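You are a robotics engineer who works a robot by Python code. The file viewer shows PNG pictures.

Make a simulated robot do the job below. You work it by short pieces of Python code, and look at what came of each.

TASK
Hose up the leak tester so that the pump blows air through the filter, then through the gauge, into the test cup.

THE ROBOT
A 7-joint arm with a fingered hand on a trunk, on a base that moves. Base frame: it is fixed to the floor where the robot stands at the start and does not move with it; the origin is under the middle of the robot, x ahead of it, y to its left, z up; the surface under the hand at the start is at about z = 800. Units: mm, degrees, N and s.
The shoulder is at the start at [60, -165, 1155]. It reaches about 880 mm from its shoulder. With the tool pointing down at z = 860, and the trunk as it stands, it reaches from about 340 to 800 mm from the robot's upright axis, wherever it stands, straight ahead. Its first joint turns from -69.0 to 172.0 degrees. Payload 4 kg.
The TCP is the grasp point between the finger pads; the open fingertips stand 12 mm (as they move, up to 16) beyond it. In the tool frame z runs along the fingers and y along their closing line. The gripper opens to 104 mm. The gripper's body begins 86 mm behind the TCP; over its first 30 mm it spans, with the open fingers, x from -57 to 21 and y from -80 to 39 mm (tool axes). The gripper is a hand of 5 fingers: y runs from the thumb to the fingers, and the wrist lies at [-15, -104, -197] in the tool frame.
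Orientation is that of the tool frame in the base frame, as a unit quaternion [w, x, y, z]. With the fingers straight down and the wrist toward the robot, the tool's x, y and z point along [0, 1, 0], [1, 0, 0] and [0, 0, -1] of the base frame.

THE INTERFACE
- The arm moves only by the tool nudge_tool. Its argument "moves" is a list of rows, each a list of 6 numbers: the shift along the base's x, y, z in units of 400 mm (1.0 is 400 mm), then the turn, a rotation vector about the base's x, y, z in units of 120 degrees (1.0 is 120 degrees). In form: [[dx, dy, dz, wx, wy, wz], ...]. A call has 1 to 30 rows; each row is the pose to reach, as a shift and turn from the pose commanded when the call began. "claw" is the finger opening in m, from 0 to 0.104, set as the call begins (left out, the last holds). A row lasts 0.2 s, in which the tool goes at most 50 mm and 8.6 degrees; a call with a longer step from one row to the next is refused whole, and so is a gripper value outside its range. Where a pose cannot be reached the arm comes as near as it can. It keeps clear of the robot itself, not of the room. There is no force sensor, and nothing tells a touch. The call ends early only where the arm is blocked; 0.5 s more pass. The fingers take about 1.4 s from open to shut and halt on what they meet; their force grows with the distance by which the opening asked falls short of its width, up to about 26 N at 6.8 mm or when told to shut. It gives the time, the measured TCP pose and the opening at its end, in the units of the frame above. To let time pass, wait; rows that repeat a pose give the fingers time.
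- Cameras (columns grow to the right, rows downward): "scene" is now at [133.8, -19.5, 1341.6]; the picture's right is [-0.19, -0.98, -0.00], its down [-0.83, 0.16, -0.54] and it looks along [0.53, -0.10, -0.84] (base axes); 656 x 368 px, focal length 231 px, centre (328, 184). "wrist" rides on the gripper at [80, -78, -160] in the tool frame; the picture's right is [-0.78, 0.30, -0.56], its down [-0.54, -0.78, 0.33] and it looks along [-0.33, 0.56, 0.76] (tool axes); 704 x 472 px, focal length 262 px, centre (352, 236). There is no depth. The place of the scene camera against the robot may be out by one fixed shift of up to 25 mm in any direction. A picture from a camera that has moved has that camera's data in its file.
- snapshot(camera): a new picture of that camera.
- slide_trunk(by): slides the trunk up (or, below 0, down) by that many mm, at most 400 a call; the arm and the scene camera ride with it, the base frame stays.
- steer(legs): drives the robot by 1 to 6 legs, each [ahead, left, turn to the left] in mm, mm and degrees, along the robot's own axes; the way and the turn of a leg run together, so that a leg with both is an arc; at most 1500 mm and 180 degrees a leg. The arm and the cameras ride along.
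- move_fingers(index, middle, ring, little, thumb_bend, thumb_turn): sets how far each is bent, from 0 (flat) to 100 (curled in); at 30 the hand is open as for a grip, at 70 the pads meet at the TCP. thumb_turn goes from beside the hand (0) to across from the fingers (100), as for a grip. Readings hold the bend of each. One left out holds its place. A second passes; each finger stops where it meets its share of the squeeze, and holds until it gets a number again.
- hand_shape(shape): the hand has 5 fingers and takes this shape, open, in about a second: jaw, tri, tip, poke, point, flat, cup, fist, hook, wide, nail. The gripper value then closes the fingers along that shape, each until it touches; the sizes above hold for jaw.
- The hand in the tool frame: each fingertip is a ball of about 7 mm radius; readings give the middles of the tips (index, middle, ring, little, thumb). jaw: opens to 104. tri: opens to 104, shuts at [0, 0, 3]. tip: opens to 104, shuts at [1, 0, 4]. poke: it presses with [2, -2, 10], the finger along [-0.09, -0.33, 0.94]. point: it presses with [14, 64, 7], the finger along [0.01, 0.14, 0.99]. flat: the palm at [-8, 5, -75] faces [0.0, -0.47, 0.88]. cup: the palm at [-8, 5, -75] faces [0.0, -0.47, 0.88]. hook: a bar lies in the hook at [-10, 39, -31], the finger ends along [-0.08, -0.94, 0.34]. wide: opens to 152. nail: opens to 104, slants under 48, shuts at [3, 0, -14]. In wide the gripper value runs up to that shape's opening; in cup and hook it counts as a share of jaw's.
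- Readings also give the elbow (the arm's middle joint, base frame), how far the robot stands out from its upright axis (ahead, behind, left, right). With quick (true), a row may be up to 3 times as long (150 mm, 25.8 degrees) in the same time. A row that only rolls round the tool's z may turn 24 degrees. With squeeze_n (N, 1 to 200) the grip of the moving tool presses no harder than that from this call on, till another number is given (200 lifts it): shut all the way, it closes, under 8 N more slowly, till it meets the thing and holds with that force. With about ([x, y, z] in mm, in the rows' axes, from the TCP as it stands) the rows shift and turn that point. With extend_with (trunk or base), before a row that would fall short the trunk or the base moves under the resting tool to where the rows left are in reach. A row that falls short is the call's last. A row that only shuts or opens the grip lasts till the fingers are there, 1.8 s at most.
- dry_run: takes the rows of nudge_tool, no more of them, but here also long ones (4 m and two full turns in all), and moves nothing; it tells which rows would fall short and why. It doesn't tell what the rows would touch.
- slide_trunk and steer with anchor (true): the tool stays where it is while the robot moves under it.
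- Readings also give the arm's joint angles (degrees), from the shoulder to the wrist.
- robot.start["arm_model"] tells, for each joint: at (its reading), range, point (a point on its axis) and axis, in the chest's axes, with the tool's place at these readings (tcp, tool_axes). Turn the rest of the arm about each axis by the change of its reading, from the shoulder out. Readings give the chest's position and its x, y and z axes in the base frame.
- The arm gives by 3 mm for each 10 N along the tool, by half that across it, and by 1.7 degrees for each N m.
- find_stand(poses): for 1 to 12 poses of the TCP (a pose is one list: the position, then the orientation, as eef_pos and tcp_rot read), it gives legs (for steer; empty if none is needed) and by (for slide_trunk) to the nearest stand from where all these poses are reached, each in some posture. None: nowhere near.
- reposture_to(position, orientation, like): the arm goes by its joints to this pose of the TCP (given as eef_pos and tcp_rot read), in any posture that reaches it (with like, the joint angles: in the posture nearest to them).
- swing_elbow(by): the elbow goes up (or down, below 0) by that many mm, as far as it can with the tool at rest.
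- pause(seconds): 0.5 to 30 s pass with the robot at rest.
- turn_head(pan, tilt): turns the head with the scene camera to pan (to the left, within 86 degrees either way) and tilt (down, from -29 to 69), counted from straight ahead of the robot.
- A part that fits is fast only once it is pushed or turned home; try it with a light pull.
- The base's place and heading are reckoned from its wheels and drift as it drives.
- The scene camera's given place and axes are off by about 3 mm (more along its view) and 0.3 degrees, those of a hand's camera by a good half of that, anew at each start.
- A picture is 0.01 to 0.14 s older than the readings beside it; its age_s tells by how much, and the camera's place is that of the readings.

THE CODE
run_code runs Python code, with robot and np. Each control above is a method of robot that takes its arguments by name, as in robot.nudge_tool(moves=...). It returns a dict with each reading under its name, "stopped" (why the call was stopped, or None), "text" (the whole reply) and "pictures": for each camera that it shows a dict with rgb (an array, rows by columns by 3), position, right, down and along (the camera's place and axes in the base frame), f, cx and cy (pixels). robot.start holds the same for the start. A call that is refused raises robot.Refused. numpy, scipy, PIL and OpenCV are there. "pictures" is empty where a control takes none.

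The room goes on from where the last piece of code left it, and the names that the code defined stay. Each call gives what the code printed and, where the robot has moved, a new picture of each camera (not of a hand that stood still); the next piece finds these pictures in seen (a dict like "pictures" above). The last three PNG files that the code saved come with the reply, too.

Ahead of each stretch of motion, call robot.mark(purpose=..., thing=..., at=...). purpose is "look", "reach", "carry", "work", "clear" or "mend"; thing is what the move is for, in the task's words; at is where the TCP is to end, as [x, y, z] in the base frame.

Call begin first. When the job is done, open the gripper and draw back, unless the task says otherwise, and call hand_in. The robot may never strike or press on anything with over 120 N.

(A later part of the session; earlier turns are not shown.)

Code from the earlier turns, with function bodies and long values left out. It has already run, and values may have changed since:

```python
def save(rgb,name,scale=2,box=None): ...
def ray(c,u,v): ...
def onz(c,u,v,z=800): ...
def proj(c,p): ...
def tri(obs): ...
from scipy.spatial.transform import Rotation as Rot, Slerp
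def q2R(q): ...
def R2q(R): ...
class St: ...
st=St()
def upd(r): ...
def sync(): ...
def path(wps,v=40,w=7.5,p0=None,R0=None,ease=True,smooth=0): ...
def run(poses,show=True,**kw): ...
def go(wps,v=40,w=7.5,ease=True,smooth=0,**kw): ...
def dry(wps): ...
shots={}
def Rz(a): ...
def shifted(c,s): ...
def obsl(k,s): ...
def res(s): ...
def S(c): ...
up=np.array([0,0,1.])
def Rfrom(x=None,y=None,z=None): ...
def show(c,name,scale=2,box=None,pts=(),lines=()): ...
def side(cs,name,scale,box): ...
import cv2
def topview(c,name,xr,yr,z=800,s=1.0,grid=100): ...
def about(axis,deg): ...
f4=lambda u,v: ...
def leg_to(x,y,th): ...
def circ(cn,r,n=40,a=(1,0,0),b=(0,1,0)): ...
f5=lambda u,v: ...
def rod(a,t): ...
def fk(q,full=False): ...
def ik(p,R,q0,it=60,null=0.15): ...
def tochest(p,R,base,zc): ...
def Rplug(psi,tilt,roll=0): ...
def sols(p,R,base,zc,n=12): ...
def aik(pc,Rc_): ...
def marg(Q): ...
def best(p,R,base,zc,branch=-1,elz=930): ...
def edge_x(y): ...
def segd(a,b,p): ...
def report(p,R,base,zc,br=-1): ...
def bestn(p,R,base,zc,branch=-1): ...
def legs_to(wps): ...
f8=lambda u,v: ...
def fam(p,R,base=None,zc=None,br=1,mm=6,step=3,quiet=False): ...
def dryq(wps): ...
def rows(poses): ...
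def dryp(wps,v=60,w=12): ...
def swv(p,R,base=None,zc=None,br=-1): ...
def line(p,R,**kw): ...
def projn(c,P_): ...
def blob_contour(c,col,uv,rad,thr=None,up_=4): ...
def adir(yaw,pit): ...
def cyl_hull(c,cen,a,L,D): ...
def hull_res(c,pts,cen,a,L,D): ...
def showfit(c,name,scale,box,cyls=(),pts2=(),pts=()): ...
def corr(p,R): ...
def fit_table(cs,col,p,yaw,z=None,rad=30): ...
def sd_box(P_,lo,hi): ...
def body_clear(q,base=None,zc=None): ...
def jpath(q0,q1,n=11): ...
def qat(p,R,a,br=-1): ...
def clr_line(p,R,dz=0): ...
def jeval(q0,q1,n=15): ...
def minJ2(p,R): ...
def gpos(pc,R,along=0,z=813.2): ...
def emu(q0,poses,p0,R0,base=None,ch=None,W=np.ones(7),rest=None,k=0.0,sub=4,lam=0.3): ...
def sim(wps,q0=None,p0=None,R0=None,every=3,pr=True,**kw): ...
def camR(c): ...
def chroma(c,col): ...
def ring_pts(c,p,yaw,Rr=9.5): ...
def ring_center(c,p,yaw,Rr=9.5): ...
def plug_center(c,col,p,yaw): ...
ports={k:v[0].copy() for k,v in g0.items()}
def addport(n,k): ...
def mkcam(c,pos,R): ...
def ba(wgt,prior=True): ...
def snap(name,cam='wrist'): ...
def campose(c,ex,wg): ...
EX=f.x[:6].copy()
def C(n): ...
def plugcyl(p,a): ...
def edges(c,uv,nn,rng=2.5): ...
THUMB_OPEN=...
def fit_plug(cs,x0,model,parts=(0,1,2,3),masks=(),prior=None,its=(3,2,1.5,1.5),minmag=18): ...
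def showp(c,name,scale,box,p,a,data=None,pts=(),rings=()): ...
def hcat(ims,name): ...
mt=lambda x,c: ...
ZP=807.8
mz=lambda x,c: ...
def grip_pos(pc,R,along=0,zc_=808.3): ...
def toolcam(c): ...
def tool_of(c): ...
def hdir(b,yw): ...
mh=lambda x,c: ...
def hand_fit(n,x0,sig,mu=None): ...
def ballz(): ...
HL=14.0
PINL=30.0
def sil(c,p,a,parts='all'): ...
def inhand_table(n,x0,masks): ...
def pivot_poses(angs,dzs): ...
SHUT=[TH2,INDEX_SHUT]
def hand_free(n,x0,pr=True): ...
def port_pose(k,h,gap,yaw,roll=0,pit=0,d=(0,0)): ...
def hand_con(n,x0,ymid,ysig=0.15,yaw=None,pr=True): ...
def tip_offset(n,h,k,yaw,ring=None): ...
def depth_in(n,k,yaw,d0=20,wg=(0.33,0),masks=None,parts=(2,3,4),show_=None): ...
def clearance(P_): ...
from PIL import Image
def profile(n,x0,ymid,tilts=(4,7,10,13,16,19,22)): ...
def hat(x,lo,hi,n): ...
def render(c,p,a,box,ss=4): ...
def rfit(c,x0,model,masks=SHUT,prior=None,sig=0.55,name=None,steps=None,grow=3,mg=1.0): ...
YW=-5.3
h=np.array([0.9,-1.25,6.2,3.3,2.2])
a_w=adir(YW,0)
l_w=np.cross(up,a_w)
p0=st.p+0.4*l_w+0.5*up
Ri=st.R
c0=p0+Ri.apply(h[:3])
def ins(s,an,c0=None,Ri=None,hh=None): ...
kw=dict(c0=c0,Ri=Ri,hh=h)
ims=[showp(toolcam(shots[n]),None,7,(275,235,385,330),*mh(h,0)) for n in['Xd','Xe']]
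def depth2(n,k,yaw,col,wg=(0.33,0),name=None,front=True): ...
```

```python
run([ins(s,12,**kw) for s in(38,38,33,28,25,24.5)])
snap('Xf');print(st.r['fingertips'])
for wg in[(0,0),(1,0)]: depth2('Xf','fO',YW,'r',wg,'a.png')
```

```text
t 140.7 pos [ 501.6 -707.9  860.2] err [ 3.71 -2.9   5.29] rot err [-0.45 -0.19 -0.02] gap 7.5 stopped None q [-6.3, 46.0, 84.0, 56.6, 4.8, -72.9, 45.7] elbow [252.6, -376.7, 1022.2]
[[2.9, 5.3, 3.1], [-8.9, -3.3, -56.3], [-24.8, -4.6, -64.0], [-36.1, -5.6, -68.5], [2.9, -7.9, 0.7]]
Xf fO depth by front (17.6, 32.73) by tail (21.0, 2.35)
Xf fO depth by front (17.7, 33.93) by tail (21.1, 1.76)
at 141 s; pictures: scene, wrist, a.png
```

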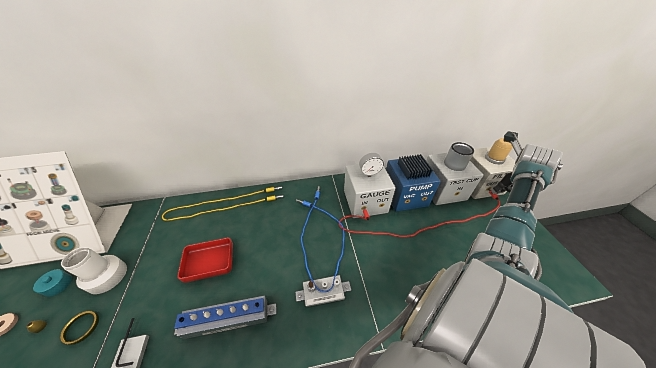

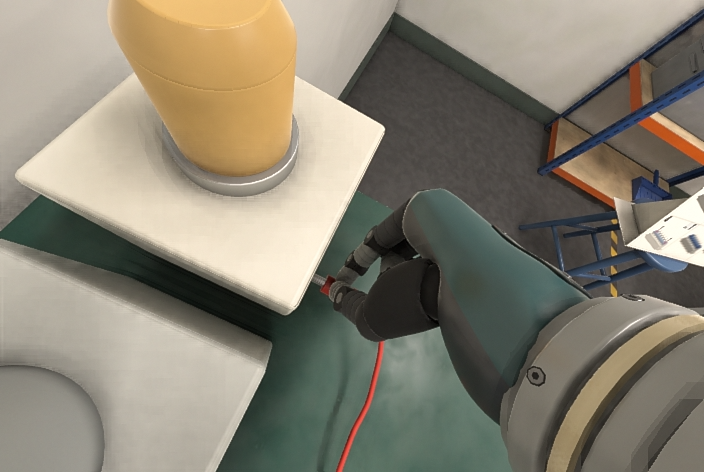

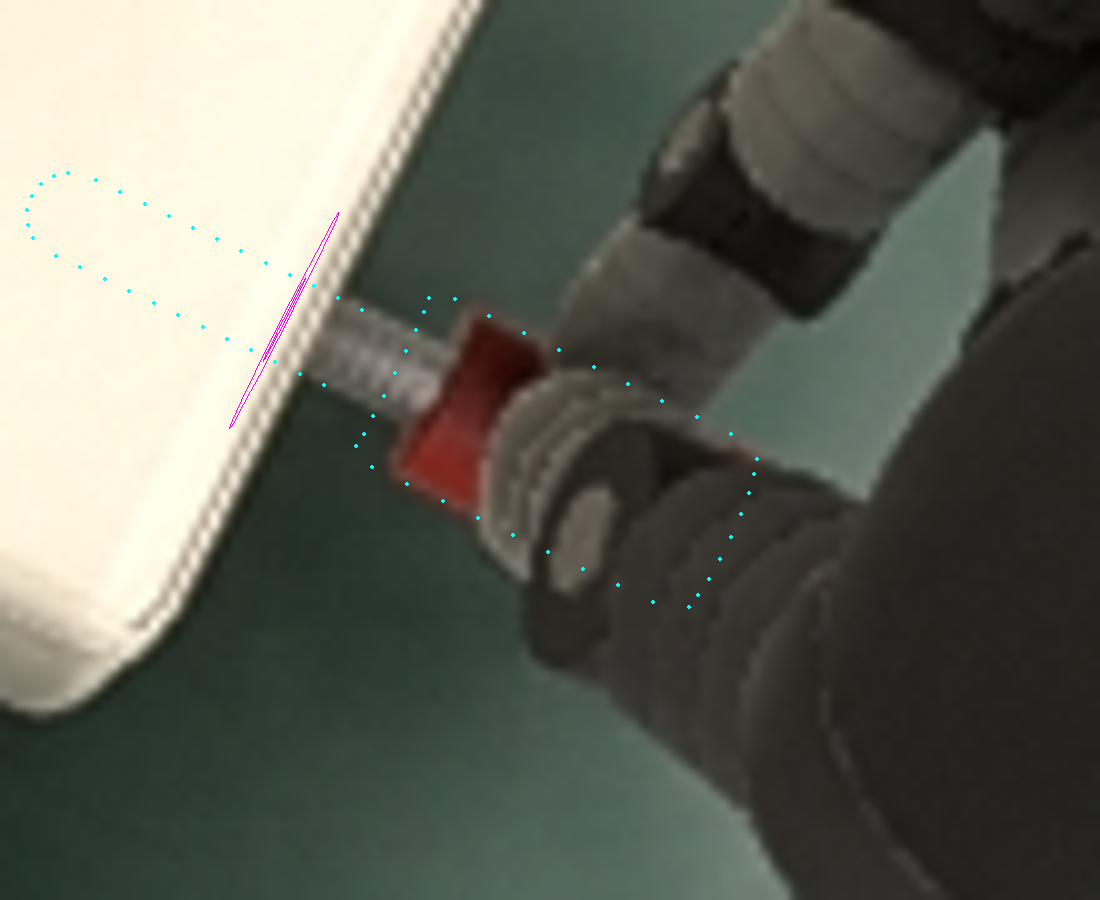

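```python
run([ins(26.5,12,**kw)]*2,claw=0.026)
snap('Xg');print(st.r['fingertips'])
for wg in[(0,0),(1,0),(0.33,0.33)]: depth2('Xg','fO',YW,'r',wg,'a.png')
```

```text
t 141.6 pos [ 501.1 -705.1  855.8] err [1.22 0.08 0.89] rot err [-0.08  0.14 -0.05] gap 19.0 stopped None q [-6.2, 45.8, 83.8, 56.4, 4.7, -72.9, 45.7] elbow [252.5, -374.0, 1022.0]
[[2.1, 11.6, 2.8], [-8.9, -3.7, -55.3], [-24.5, -6.0, -62.5], [-37.6, -6.9, -68.7], [3.4, -13.6, 0.7]]
Xg fO depth by front (17.4, 33.41) by tail (17.6, 37.4)
Xg fO depth by front (18.1, 36.77) by tail (18.2, 43.46)
Xg fO depth by front (17.8, 36.8) by tail (17.9, 43.3)
at 142 s; pictures: scene, wrist, a.png
```

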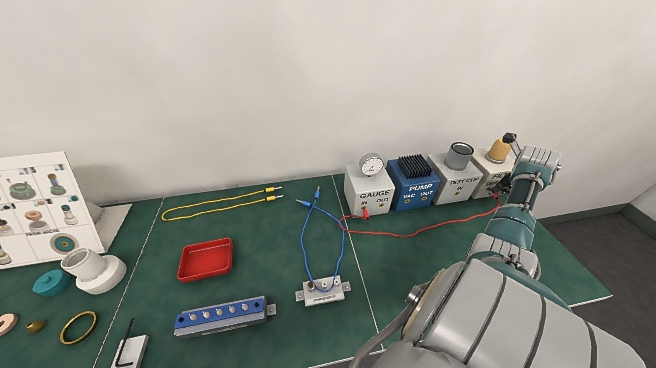

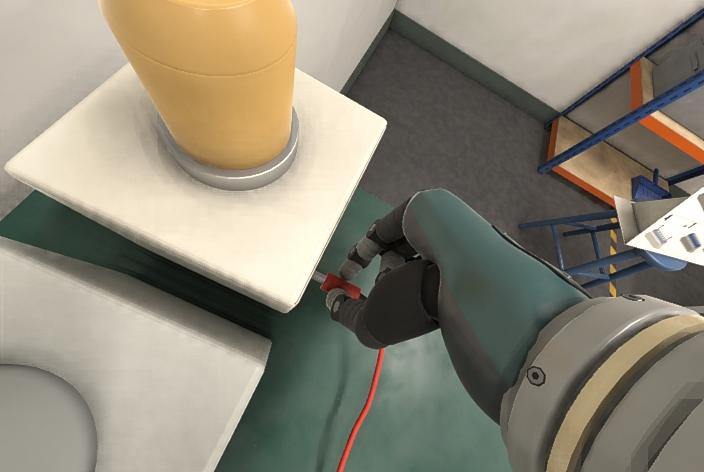

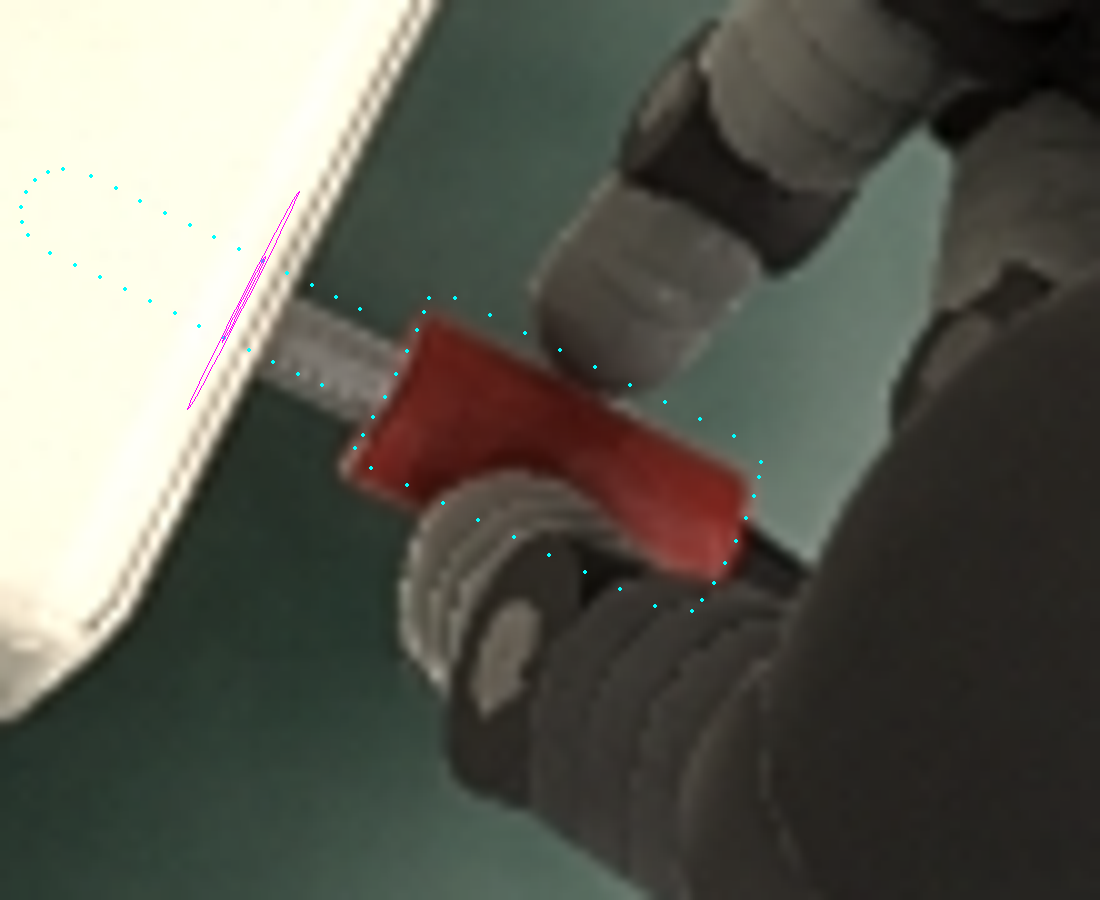

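```python
def edge_off(n,k,yaw,wg=(0.33,0),zt=921,ls=(-25,-18,-12,12,18,24)):
    c=campose(shots[n],EX,wg);a_=adir(yaw,0);l=np.cross(up,a_)
    g=np.asarray(c['rgb']).astype('f4')[...,0];ds=np.arange(-5,5,0.05);o=[]
    for s in ls:
        P_=ports[k]+s*l+ds[:,None]*a_;P_[:,2]=zt;q=projn(c,P_)
        v=cv2.remap(g,(q[None,:,0]-.5).astype('f4'),(q[None,:,1]-.5).astype('f4'),cv2.INTER_LINEAR)[0]
        thr=v[:20].mean()+0.35*(v[-20:].mean()-v[:20].mean());o.append(ds[np.argmax(v>thr)])
    cam=(c['position']-ports[k])@a_
    return np.round(o,1),round(float(np.median(o)),2),round(cam,1)
for n in['Xc','Xd','Xe','Xf','Xg']: print(n,edge_off(n,'fO',YW))
for n in['Ws','Wt','Wu']: print(n,edge_off(n,'gI',-5.6))
for n in['Xe','Xf','Xg']: depth2(n,'fO',YW,'r')
for n in['Wt','Wu']: depth2(n,'gI',-5.6,'r')
for n in['W24']: depth2(n,'gI',-5.6,'r')
```

```text
Xc (array([-0.6, -0.6, -0.5, -0.5, -0.5, -0.6]), -0.53, np.float64(17.2))
Xd (array([-0.2, -0.1, -0.1,  0.1, -0.1,  0. ]), -0.08, np.float64(30.0))
Xe (array([1. , 0.9, 1.1, 1. , 1.3, 1. ]), 1.05, np.float64(11.8))
Xf (array([-0.2, -0.2, -0.1, -0. , -0.1, -0.2]), -0.13, np.float64(4.5))
Xg (array([-0.3, -0.3, -0.3, -0.2, -0.3, -0.3]), -0.25, np.float64(4.7))
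Ws (array([-2.5, -2.5, -2.6, -2.6, -1.9, -2.7]), -2.53, np.float64(-5.3))
Wt (array([-0.5, -0.4, -0.5, -0.7, -0.6, -0.5]), -0.45, np.float64(17.2))
Wu (array([0.1, 0.2, 0.2, 0.2, 0.1, 0.2]), 0.22, np.float64(11.1))
Xe fO depth by front (18.7, 33.1) by tail (19.0, 47.74)
Xf fO depth by front (17.6, 33.11) by tail (21.0, 2.15)
Xg fO depth by front (17.6, 34.05) by tail (17.8, 39.5)
Wt gI depth by front (19.5, 22.59) by tail (20.0, 41.53)
Wu gI depth by front (20.9, 24.47) by tail (20.4, 41.64)
W24 gI depth by front (19.4, 78.41) by tail (19.1, 73.05)
at 142 s; pictures: none, as the robot has not moved
```

```python
c=C('Xg');a_=adir(YW,0)
m=lambda x,c:(ports['fO']+a_*(x[0]-PINL-HL)+x[1]*l_w,adir(YW+x[2],0))
x,rms,data=fit_plug([c],[17.8,1.5,0],m,parts=(2,3,4),masks=SHUT,prior=lambda x:np.array([(x[0]-17.8)*3,x[2]*1.]))
print(x,rms);pc=m(x,c)[0];tp_,tR_=tool_of(c);print('in hand',tR_.inv().apply(pc-tp_),tR_.inv().apply(a_))
u,v=proj(c,pc).astype(int);showp(c,'a.png',10,(u-55,v-45,u+55,v+45),*m(x,c),data[0])
for n in['Wt','Wu']:
    c2=C(n);m2=lambda x,c:(ports['gI']+adir(-5.6,0)*(x[0]-PINL-HL)+x[1]*l_w,adir(-5.6,0))
    x2,rms,data=fit_plug([c2],[20.2,0.5],m2,parts=(2,4),masks=SHUT);t2,R2=tool_of(c2);print(n,x2,R2.inv().apply(m2(x2,0)[0]-t2))
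```

```text
[17.74  2.18 -1.37] 0.5401177601508325
in hand [ 1.11 -2.21  6.91] [0.96 0.04 0.26]
Wt [-1711619.9      -293.03] [-1641663.63    92828.45  -475444.02]
Wu [20.02  1.45] [ 0.31 -1.16  6.97]
at 142 s; pictures: a.png
```

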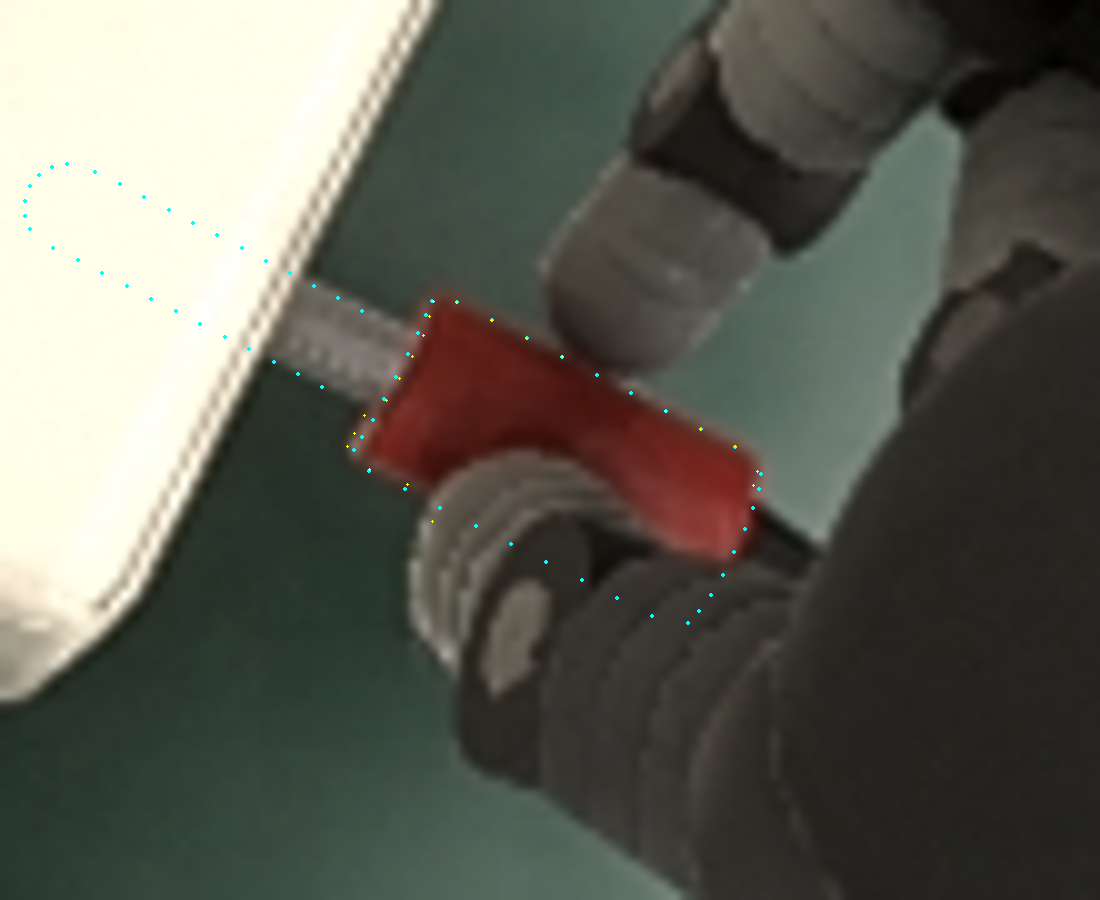

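```python
robot.mark(purpose='mend',thing='red hose plug home into filter OUT',at=[float(v) for v in st.p+a_w*3])
pg=st.p+st.R.apply([0.1,-0.5,4.0]);Rg=st.R
run([(pg,Rg)],claw=0.026)
run([(pg,Rg)],claw=0,squeeze_n=26)
snap('Xh');print(st.r['fingertips'])
depth2('Xh','fO',YW,'r',name='a.png');print(edge_off('Xh','fO',YW))
```

```text
t 142.3 pos [ 501.5 -704.1  852.6] err [ 0.37 -0.14  1.33] rot err [-0.09  0.36  0.09] gap 27.6 stopped None q [-5.8, 45.7, 83.3, 56.0, 4.4, -72.5, 46.0] elbow [250.0, -373.9, 1016.5]
t 143.8 pos [ 501.2 -704.2  852.3] err [ 0.07 -0.24  1.03] rot err [-0.09  0.36  0.09] gap 9.4 stopped None q [-5.8, 45.6, 83.2, 56.1, 4.4, -72.5, 46.0] elbow [250.0, -373.9, 1016.5]
[[0.5, 9.8, 3.1], [-8.4, -3.9, -51.8], [-24.6, -6.5, -60.0], [-36.2, -7.1, -65.4], [0.6, -11.8, 2.2]]
Xh fO depth by front (16.4, 35.26) by tail (16.1, 37.48)
(array([-1.4, -1.3, -1.3, -1.3, -1.3, -1.3]), -1.3, np.float64(6.2))
at 144 s; pictures: scene, wrist, a.png
```

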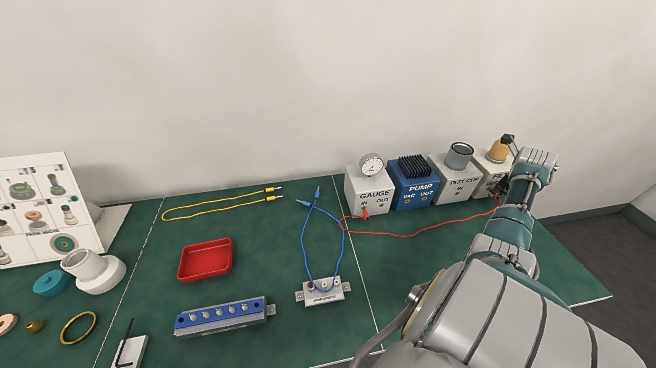

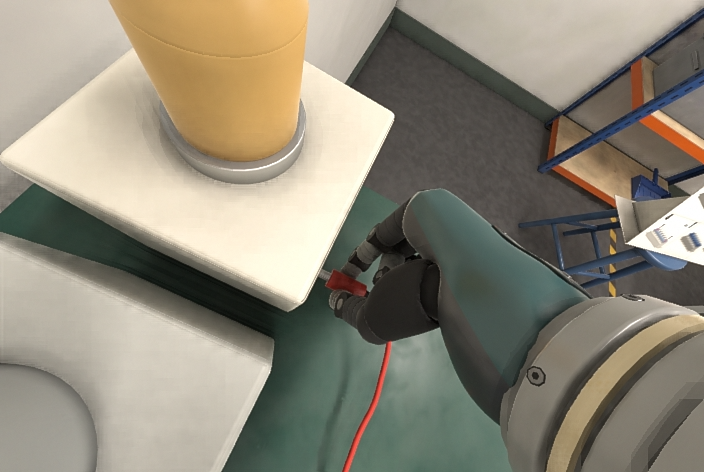

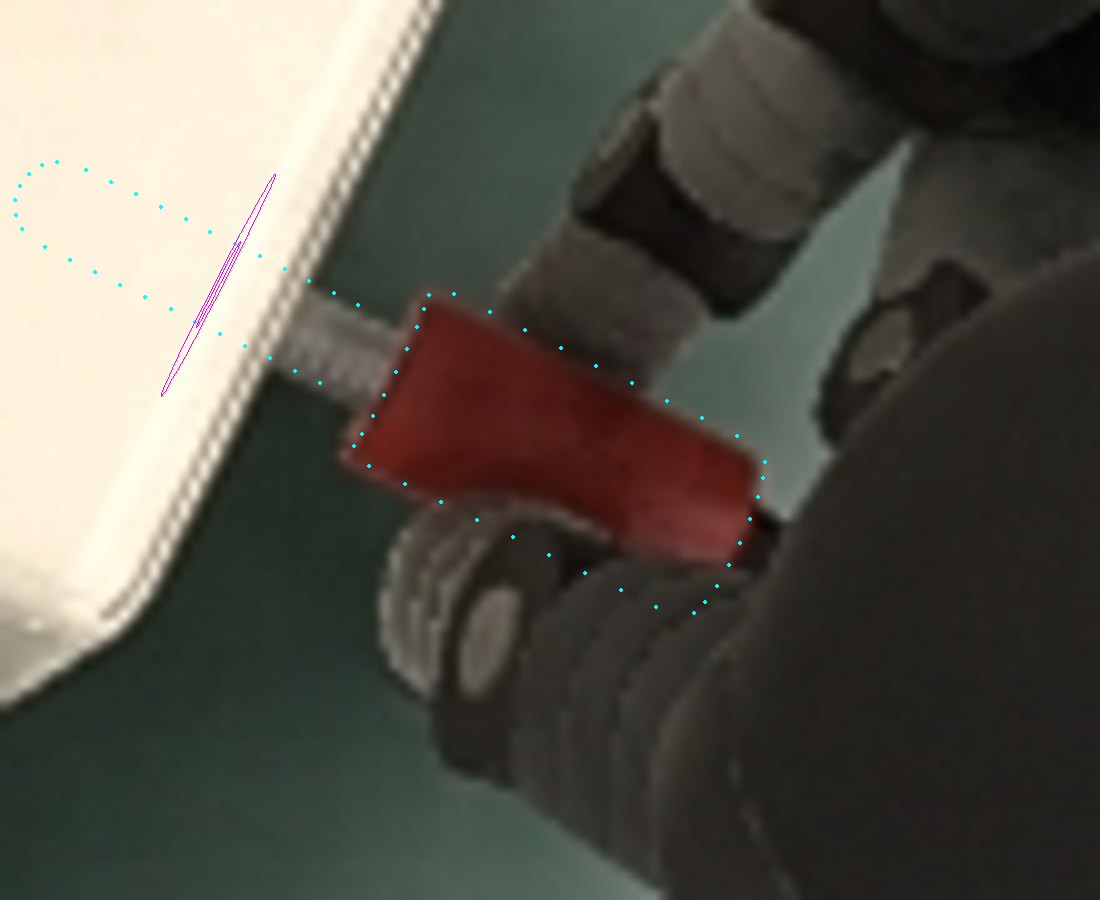

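```python
robot.mark(purpose='work',thing='red hose plug home into filter OUT',at=[float(v) for v in st.p+a_w*3])
run([(pg+a_w*s,Rg) for s in(3,6,9,12,13.5)])
snap('Xi');print(st.r['fingertips'])
depth2('Xi','fO',YW,'r',name='a.png');print(edge_off('Xi','fO',YW))
```

```text
t 145.2 pos [ 508.2 -705.2  850.3] err [-6.37  0.01 -0.97] rot err [ 0.1   0.85 -0.3 ] gap 8.3 stopped None q [-4.6, 47.3, 81.9, 52.8, 3.5, -71.5, 46.8] elbow [261.4, -377.7, 1024.5]
[[0.5, 9.8, 3.1], [-7.8, -1.6, -58.9], [-25.4, -5.3, -64.9], [-37.7, -4.6, -71.3], [-3.3, -11.4, 2.1]]
Xi fO depth by front (19.2, 25.16) by tail (19.8, 37.43)
(array([-0.6, -0.5, -0.3, -0.3, -0.3, -0.3]), -0.3, np.float64(14.1))
at 145 s; pictures: scene, wrist, a.png
```

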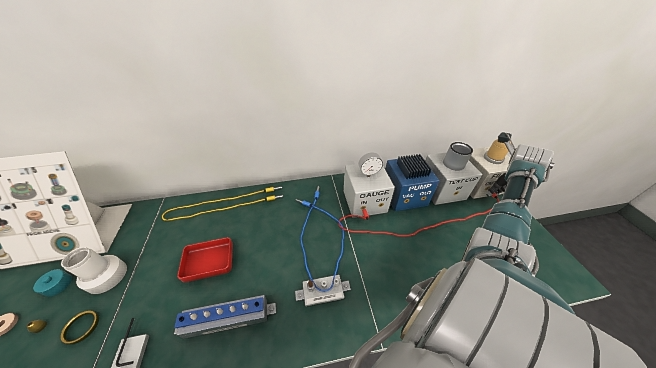

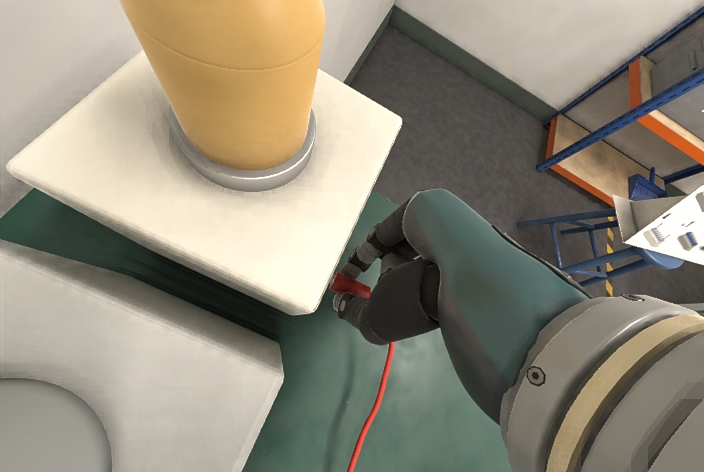

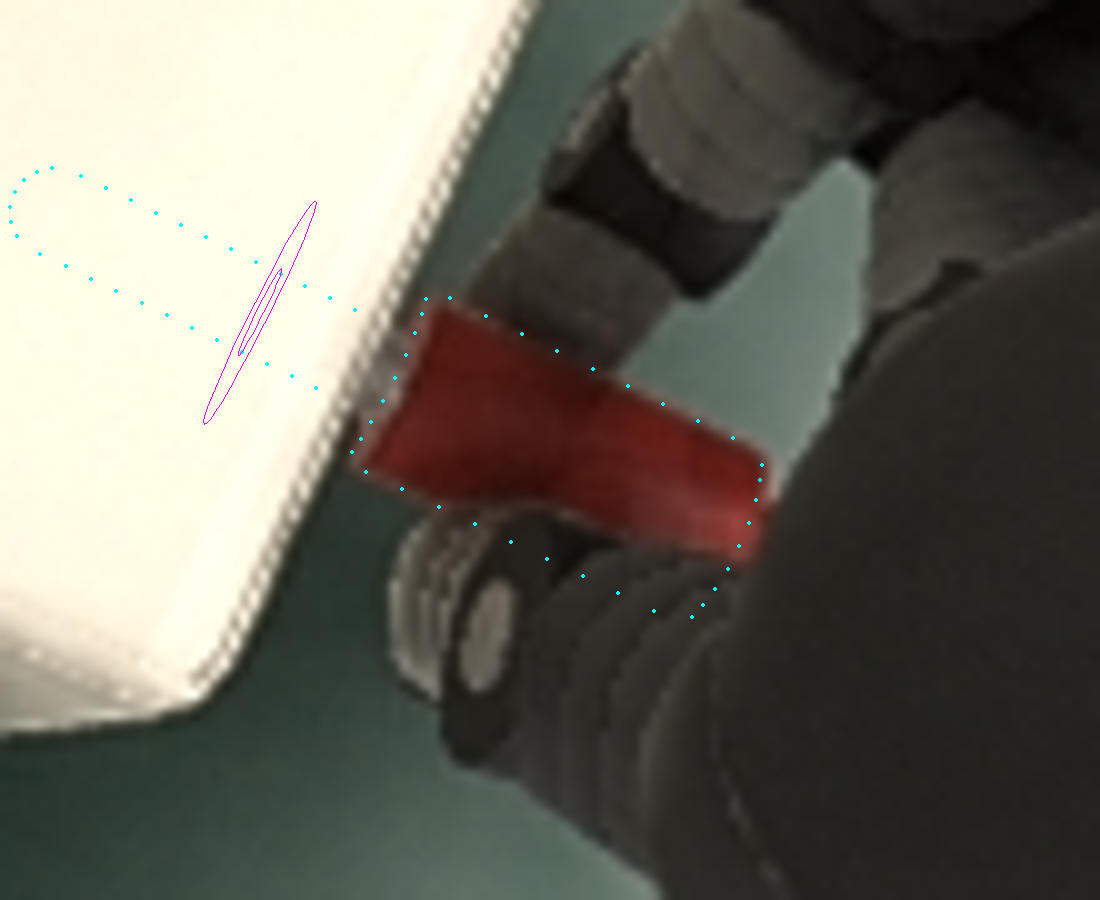

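```python
run([(pg+a_w*s,Rg) for s in(8,3,0,-1)])
snap('Xj');print(st.r['fingertips'])
depth2('Xj','fO',YW,'r',name='a.png');print(edge_off('Xj','fO',YW))
```

```text
t 146.4 pos [ 504.6 -702.3  850.9] err [ 4.46  1.57 -0.37] rot err [-0.22  0.24  0.17] gap 8.4 stopped None q [-5.8, 45.6, 83.3, 56.2, 4.4, -72.5, 46.0] elbow [254.7, -369.8, 1016.1]
[[1.3, 10.1, 5.0], [-7.8, -1.6, -58.9], [-25.7, -3.9, -64.8], [-37.7, -4.6, -71.3], [-0.7, -12.1, 2.2]]
Xj fO depth by front (18.5, 29.6) by tail (18.5, 31.04)
(array([-0.9, -1. , -1. , -0.9, -0.9, -1. ]), -0.93, np.float64(8.6))
at 146 s; pictures: scene, wrist, a.png
```

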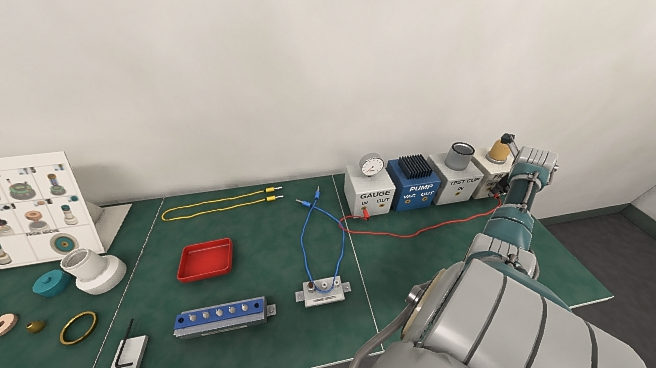

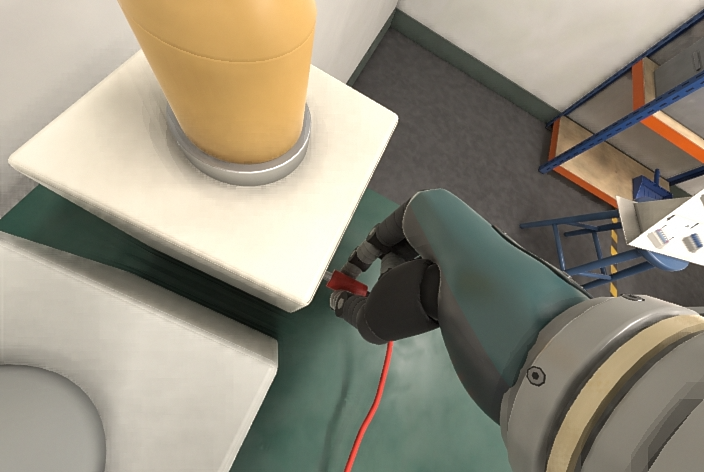

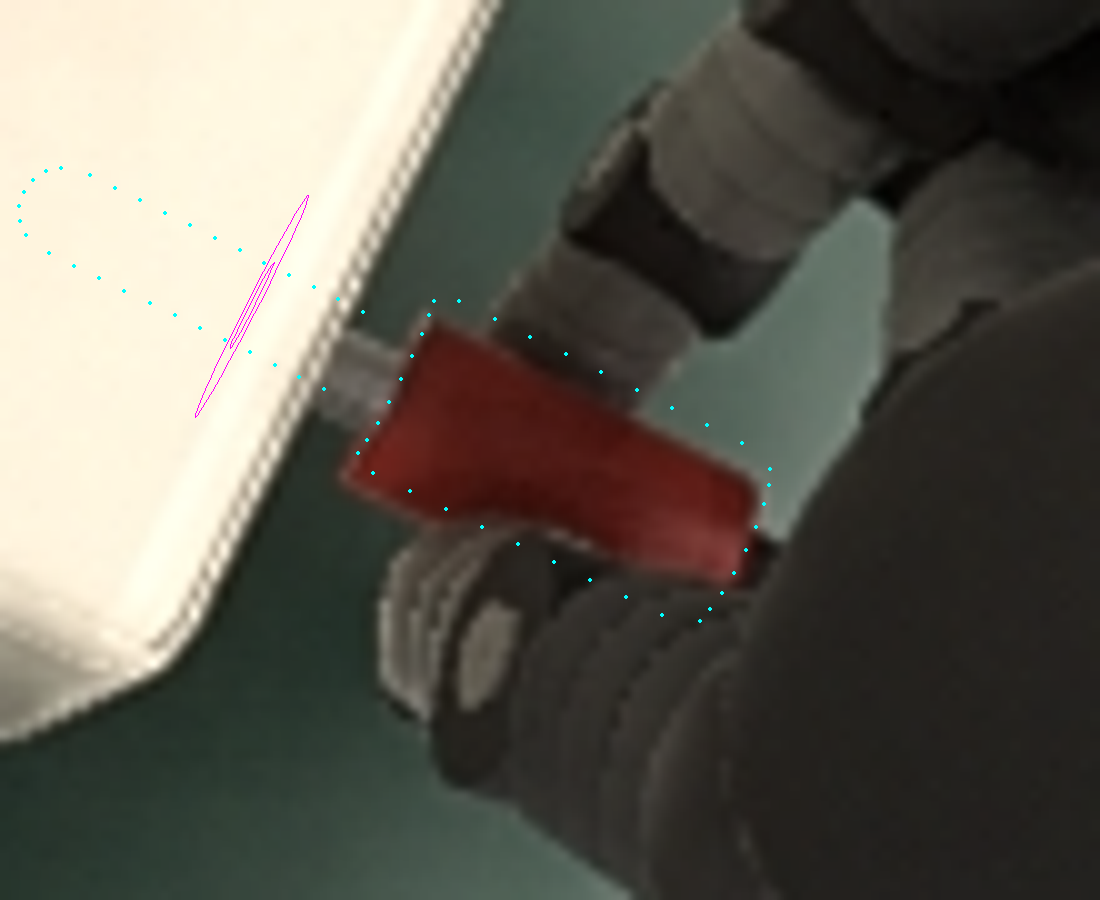

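```python
run([(pg+a_w*s,Rg) for s in(4,9,13,16)])
snap('Xk');print(st.r['fingertips'])
depth2('Xk','fO',YW,'r',name='a.png');print(edge_off('Xk','fO',YW))
for n in['Xh','Xi','Xj','Xk']: print(n,shots[n]['tp']-shots[n]['cp'])
print(st.r['chest position'],st.r['chest axes'])
```

```text
t 147.5 pos [ 507.8 -706.5  850.2] err [-9.26 -1.06 -1.07] rot err [ 0.1   0.85 -0.3 ] gap 8.5 stopped None q [-4.3, 47.7, 81.6, 52.0, 3.5, -71.3, 46.8] elbow [262.3, -377.4, 1026.8]
[[1.1, 8.5, 3.1], [-7.8, -1.6, -58.9], [-25.7, -3.9, -64.8], [-37.7, -4.6, -71.3], [-1.7, -11.2, 2.8]]
Xk fO depth by front (20.0, 20.73) by tail (21.0, 27.08)
(array([-0.2, -0.3, -0.1, -0.4, -0.4, -0.3]), -0.25, np.float64(15.2))
Xh [ 0.07 -0.24  1.03]
Xi [-6.37  0.01 -0.97]
Xj [ 4.46  1.57 -0.37]
Xk [-9.26 -1.06 -1.07]
[11.6, -27.6, 1239.9] [[0.8751, 0.4839, 0.002], [-0.4839, 0.8751, 0.0025], [-0.0006, -0.0031, 1.0]]
at 147 s; pictures: scene, wrist, a.png
```

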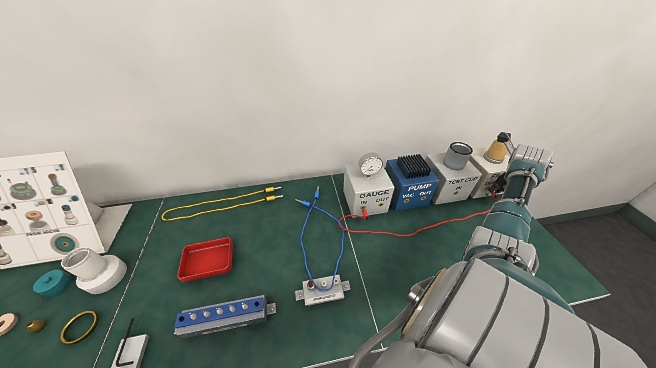

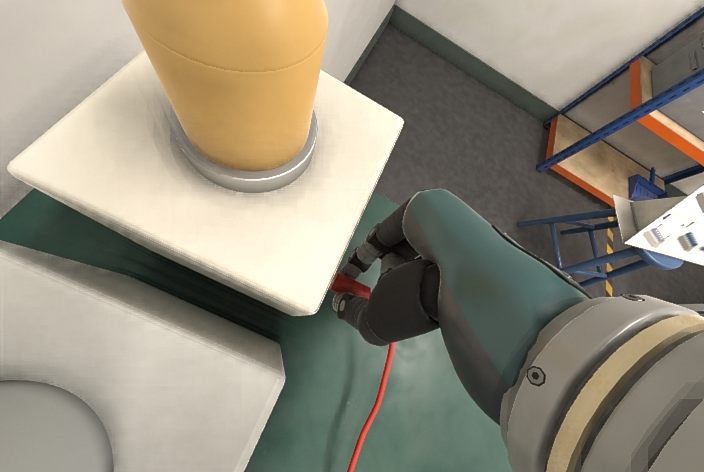

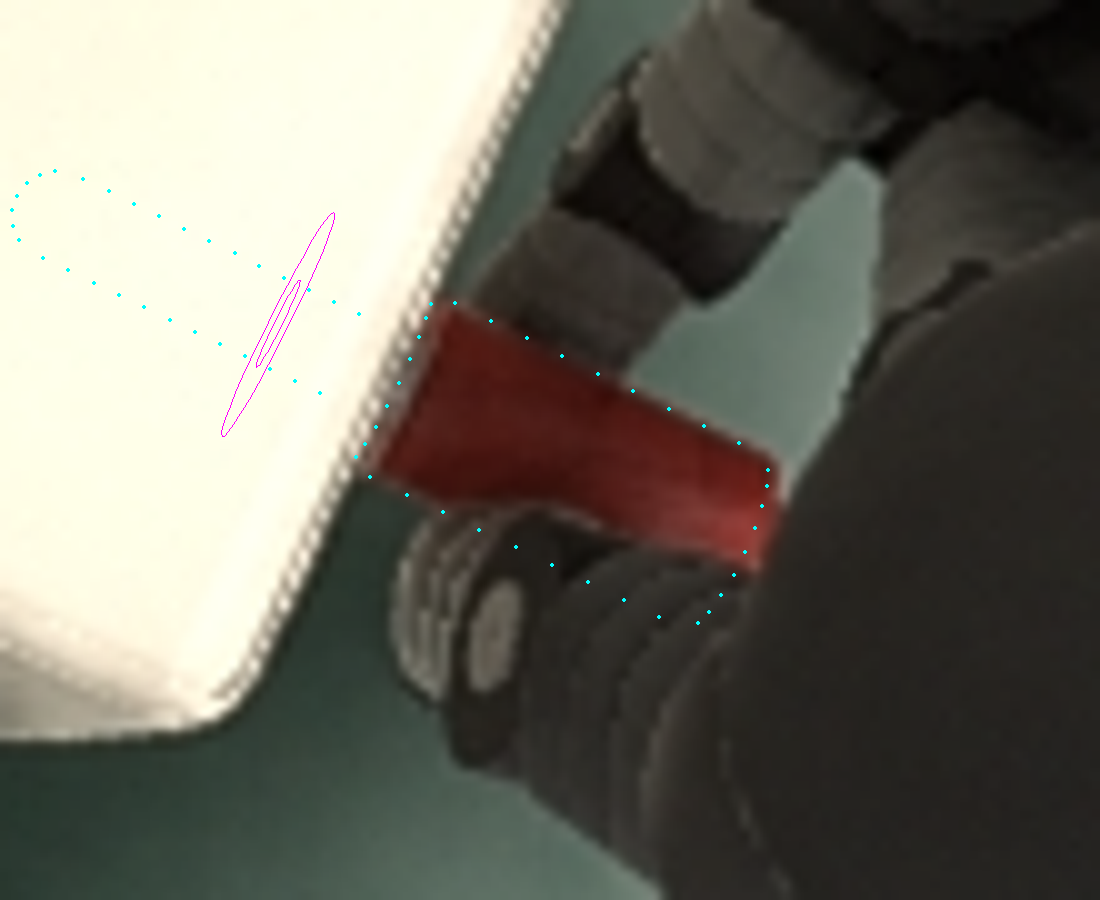

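```python
cs=S(shots['Xbs'])
snap('Xks','scene');cs=S(shots['Xks'])
topview(cs,'a.png',(330,850),(-420,330),z=805,s=1.6)
Image.fromarray(cs['rgb'][175:250,255:375]).resize((1200,750),Image.BICUBIC).save('b.png')
```

```text
at 147 s; pictures: a.png, b.png
```

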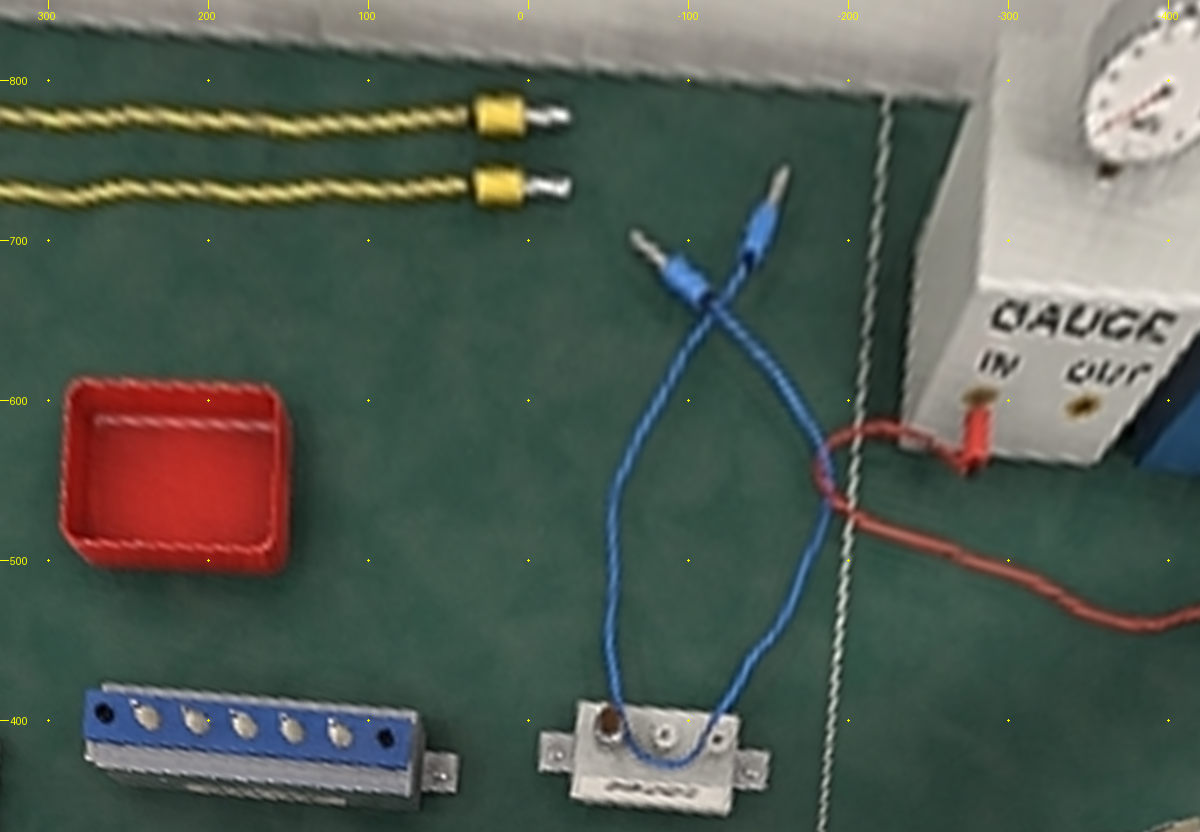

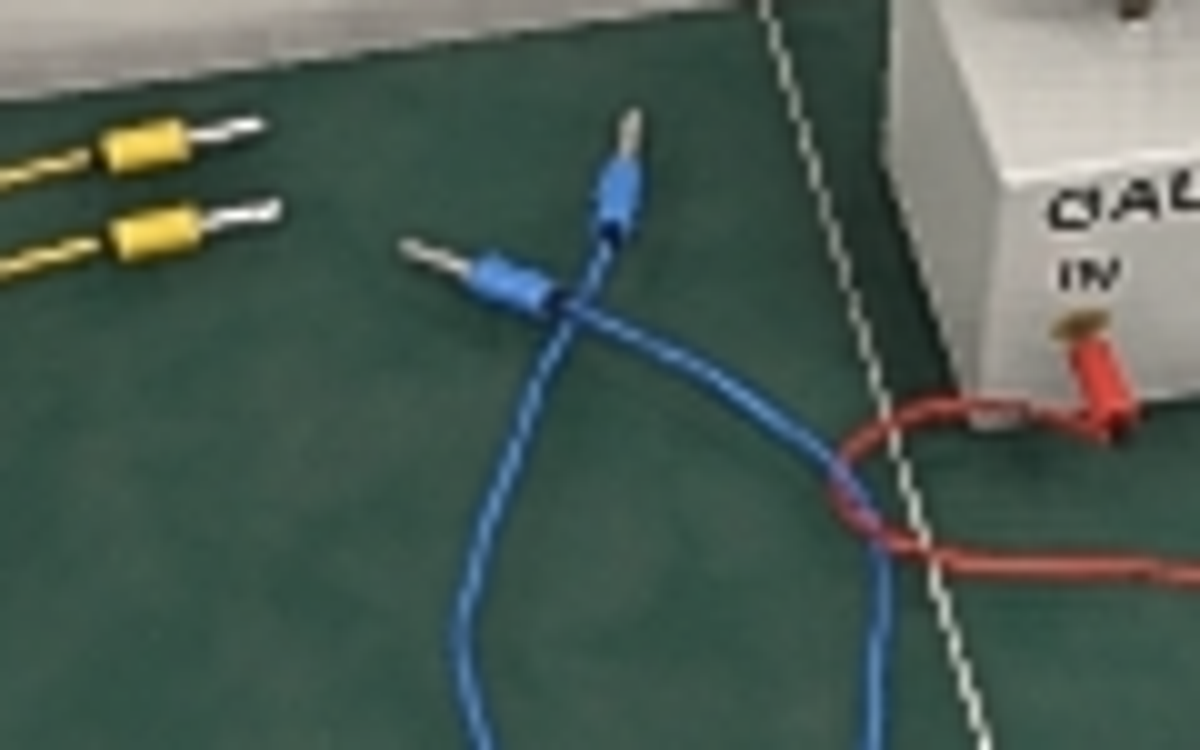

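```python
pA=np.array([675,-99,ZP]);yA=46
RA=Rplug(yA,8);gA=grip_pos(pA,RA,0,808.1)
pn=pg+a_w*3.5
wps=[(pn+Rg.apply([0,0,-38]),Rg),([450,-600,905],Rplug(0,14,8)),([480,-300,905],Rplug(20,12,3)),([600,-140,885],Rplug(40,9)),(gA+[-4,-4,32],RA)]
sim(wps+[(gA,RA)],p0=pn);print(dryp(wps+[(gA,RA)]))
```

```text
21 rows; end [ 17   8  15  90 -24 -81  58] min margin 12 joint 6 row 12 arm clear 45 body -1 [1, 2] min|J6| 74 maxJ2 47
14 rows: every row is in reach
at 147 s; pictures: scene, wrist
```

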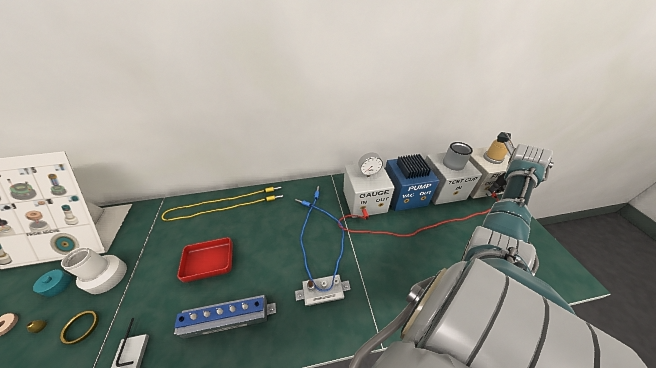

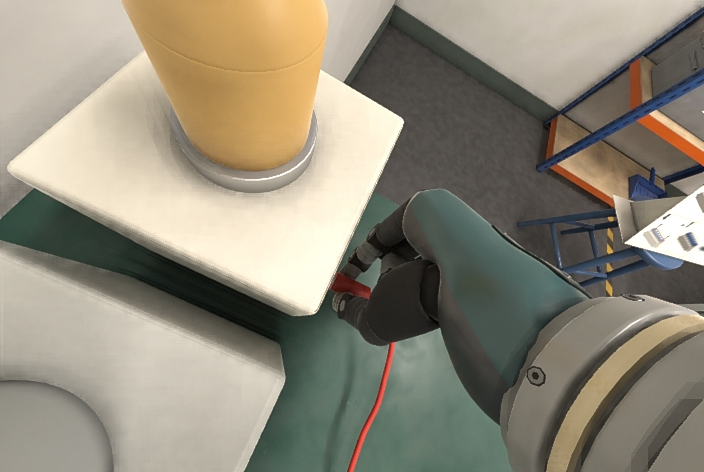

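```python
wps=[(pn+Rg.apply([0,0,-38]),Rg),([450,-600,905],Rplug(0,14,8)),([470,-300,905],Rplug(18,12,3)),([545,-140,890],Rplug(38,9)),(gA+[-4,-4,32],RA)]
sim(wps+[(gA,RA)],p0=pn)
```

```text
22 rows; end [ 17   8  15  90 -24 -81  58] min margin 11 joint 4 row 13 arm clear 44 body -1 [1, 2] min|J6| 74 maxJ2 47
at 147 s; pictures: none, as the robot has not moved
```

```python
HP=[((0,19,3),8),((0,-20,3),8),((4,35,-15),10),((10,55,-45),12),((12,50,-75),14),((0,-40,-25),11),((0,-55,-60),14),((-35,30,-60),22),((-15,-10,-105),42),((-15,-55,-150),45),((80,-78,-160),22),((85,-88,-178),22),((40,-85,-170),15)]
HPp=np.array([p for p,r in HP],float);HPr=np.array([r for p,r in HP],float)
NM=['boxes','tops','bench','wall','block','jet','head']
def hand_clear(wps,p0=None,R0=None,skip=(2,)):
    ps=path(wps,v=12,w=3,p0=p0,R0=R0,smooth=3);D=np.array([clearance(p+R.apply(HPp))-HPr[:,None] for p,R in ps])
    o=[]
    for j,nm in enumerate(NM):
        if j in skip: continue
        i,k=np.unravel_index(D[:,:,j].argmin(),D.shape[:2])
        if D[i,k,j]<45: o.append(f'{nm} {D[i,k,j]:.0f} (part {HP[k][0]} at {np.round(ps[i][0]).astype(int)})')
    print('hand clear:','; '.join(o))
hand_clear(wps[1:]+[(gA,RA)],p0=wps[0][0],R0=Rg)
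hand_clear(wps[:1],p0=pn,R0=Rg)
hand_clear([(gA,Rplug(yA,34))],p0=gA,R0=RA)
```

```text
hand clear: boxes 9 (part (10, 55, -45) at [ 530 -172  893])
hand clear: boxes 8 (part (10, 55, -45) at [ 503 -705  856])
hand clear:
at 147 s; pictures: none, as the robot has not moved
```

```python
wps=[(pn+Rg.apply([0,0,-38]),Rg),([450,-600,905],Rplug(0,14,8)),([470,-300,908],Rplug(16,12,3)),([535,-115,900],Rplug(38,9)),(gA+[-4,-4,30],RA)]
hand_clear(wps[1:],p0=wps[0][0],R0=Rg);sim(wps,p0=pn)
robot.mark(purpose='clear',thing='red hose plug in filter OUT',at=[float(v) for v in wps[0][0]])
run([(pg+a_w*9,Rg),(pn,Rg)])
run([(pn,Rg)],claw=0.026)
robot.mark(purpose='reach',thing='blue hose plug',at=[float(v) for v in gA])
go(wps,v=45,smooth=1)
snap('Xl');snap('Xls','scene');print(st.r['fingertips'])
```

```text
hand clear: boxes 19 (part (10, 55, -45) at [ 492 -705  888])
22 rows; end [ 17   9  15  94 -23 -86  56] min margin 10 joint 6 row 14 arm clear 50 body 15 [0, 0] min|J6| 74 maxJ2 47
t 148.7 pos [ 506.5 -704.9  850.7] err [ 1.88 -0.61 -0.57] rot err [0.02 0.24 0.09] gap 8.5 stopped None q [-5.4, 46.0, 83.0, 55.4, 4.2, -72.3, 46.1] elbow [254.6, -373.0, 1020.2]
t 151.0 pos [ 506.  -704.7  853.1] err [ 1.38 -0.41  1.83] rot err [0.02 0.24 0.09] gap 27.0 stopped None q [-5.4, 46.1, 83.0, 55.4, 4.2, -72.3, 46.0] elbow [253.9, -370.0, 1019.5]
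t 155.9 pos [ 672.4 -104.   841.5] err [ 1.89 -0.26 -0.02] rot err [-0.18  0.08 -0.23] gap 27.0 stopped None q [15.2, 14.5, 9.3, 95.9, -17.9, -89.0, 61.8] elbow [281.8, -165.1, 930.6]
[[0.8, 21.0, 4.5], [-8.5, -3.3, -47.1], [-24.6, -6.4, -54.5], [-36.0, -7.7, -61.8], [0.1, -21.3, 3.7]]
at 156 s; pictures: scene, wrist
```

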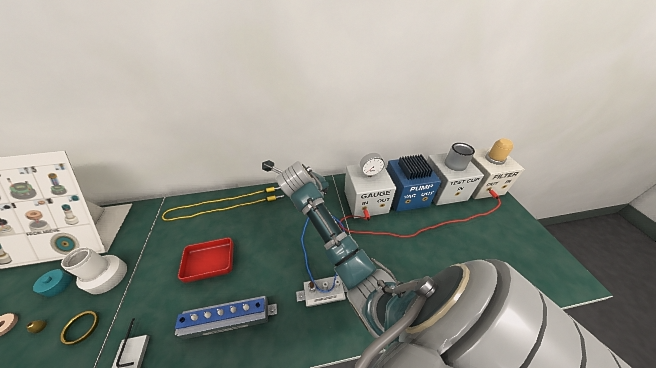

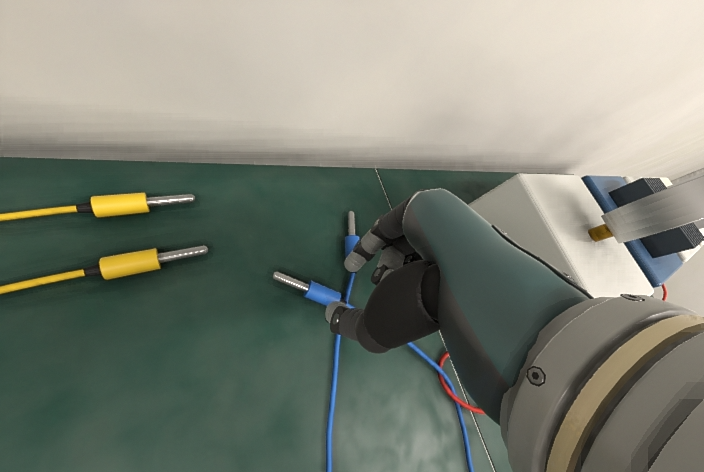

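```python
c=C('Xl')
x,rms,data=fit_plug([c],[675,-99,46],mz,masks=[THUMB_OPEN],its=(5,3,2,1.5,1.5));print(x,rms)
u,v=proj(c,mz(x,c)[0]).astype(int);showp(c,'a.png',10,(u-60,v-45,u+55,v+45),*mz(x,c),data[0])
xb=x
for x0 in([734.4,18.8,-90],[778.2,18,-90]):
    xx,rms,data=fit_plug([c],x0,mz,parts=(0,1,2,3,4),its=(5,3,2,1.5,1.5));print(xx,rms)
    m2=lambda x,c:(x[:3],adir(x[3],x[4]))
    x5,rms,data=fit_plug([c],[xx[0],xx[1],ZP,xx[2],0],m2,parts=(0,1,2,3,4));print('  free',x5,rms)
u,v=proj(c,mz(xx,c)[0]).astype(int);showp(c,'b.png',8,(u-55,v-25,u+100,v+85),*mz(xx,c))
```

```text
[674.16 -98.6   48.61] 0.7618464878085919
[734.96  18.06 -90.31] 0.7005981629386872
  free [735.25  18.2  807.03 -90.13  -0.63] 0.6117083221258731
[778.9   17.42 -90.02] 0.7277465774091021
  free [779.75  17.77 806.39 -88.77  -1.99] 0.7243951608214698
at 156 s; pictures: a.png, b.png
```

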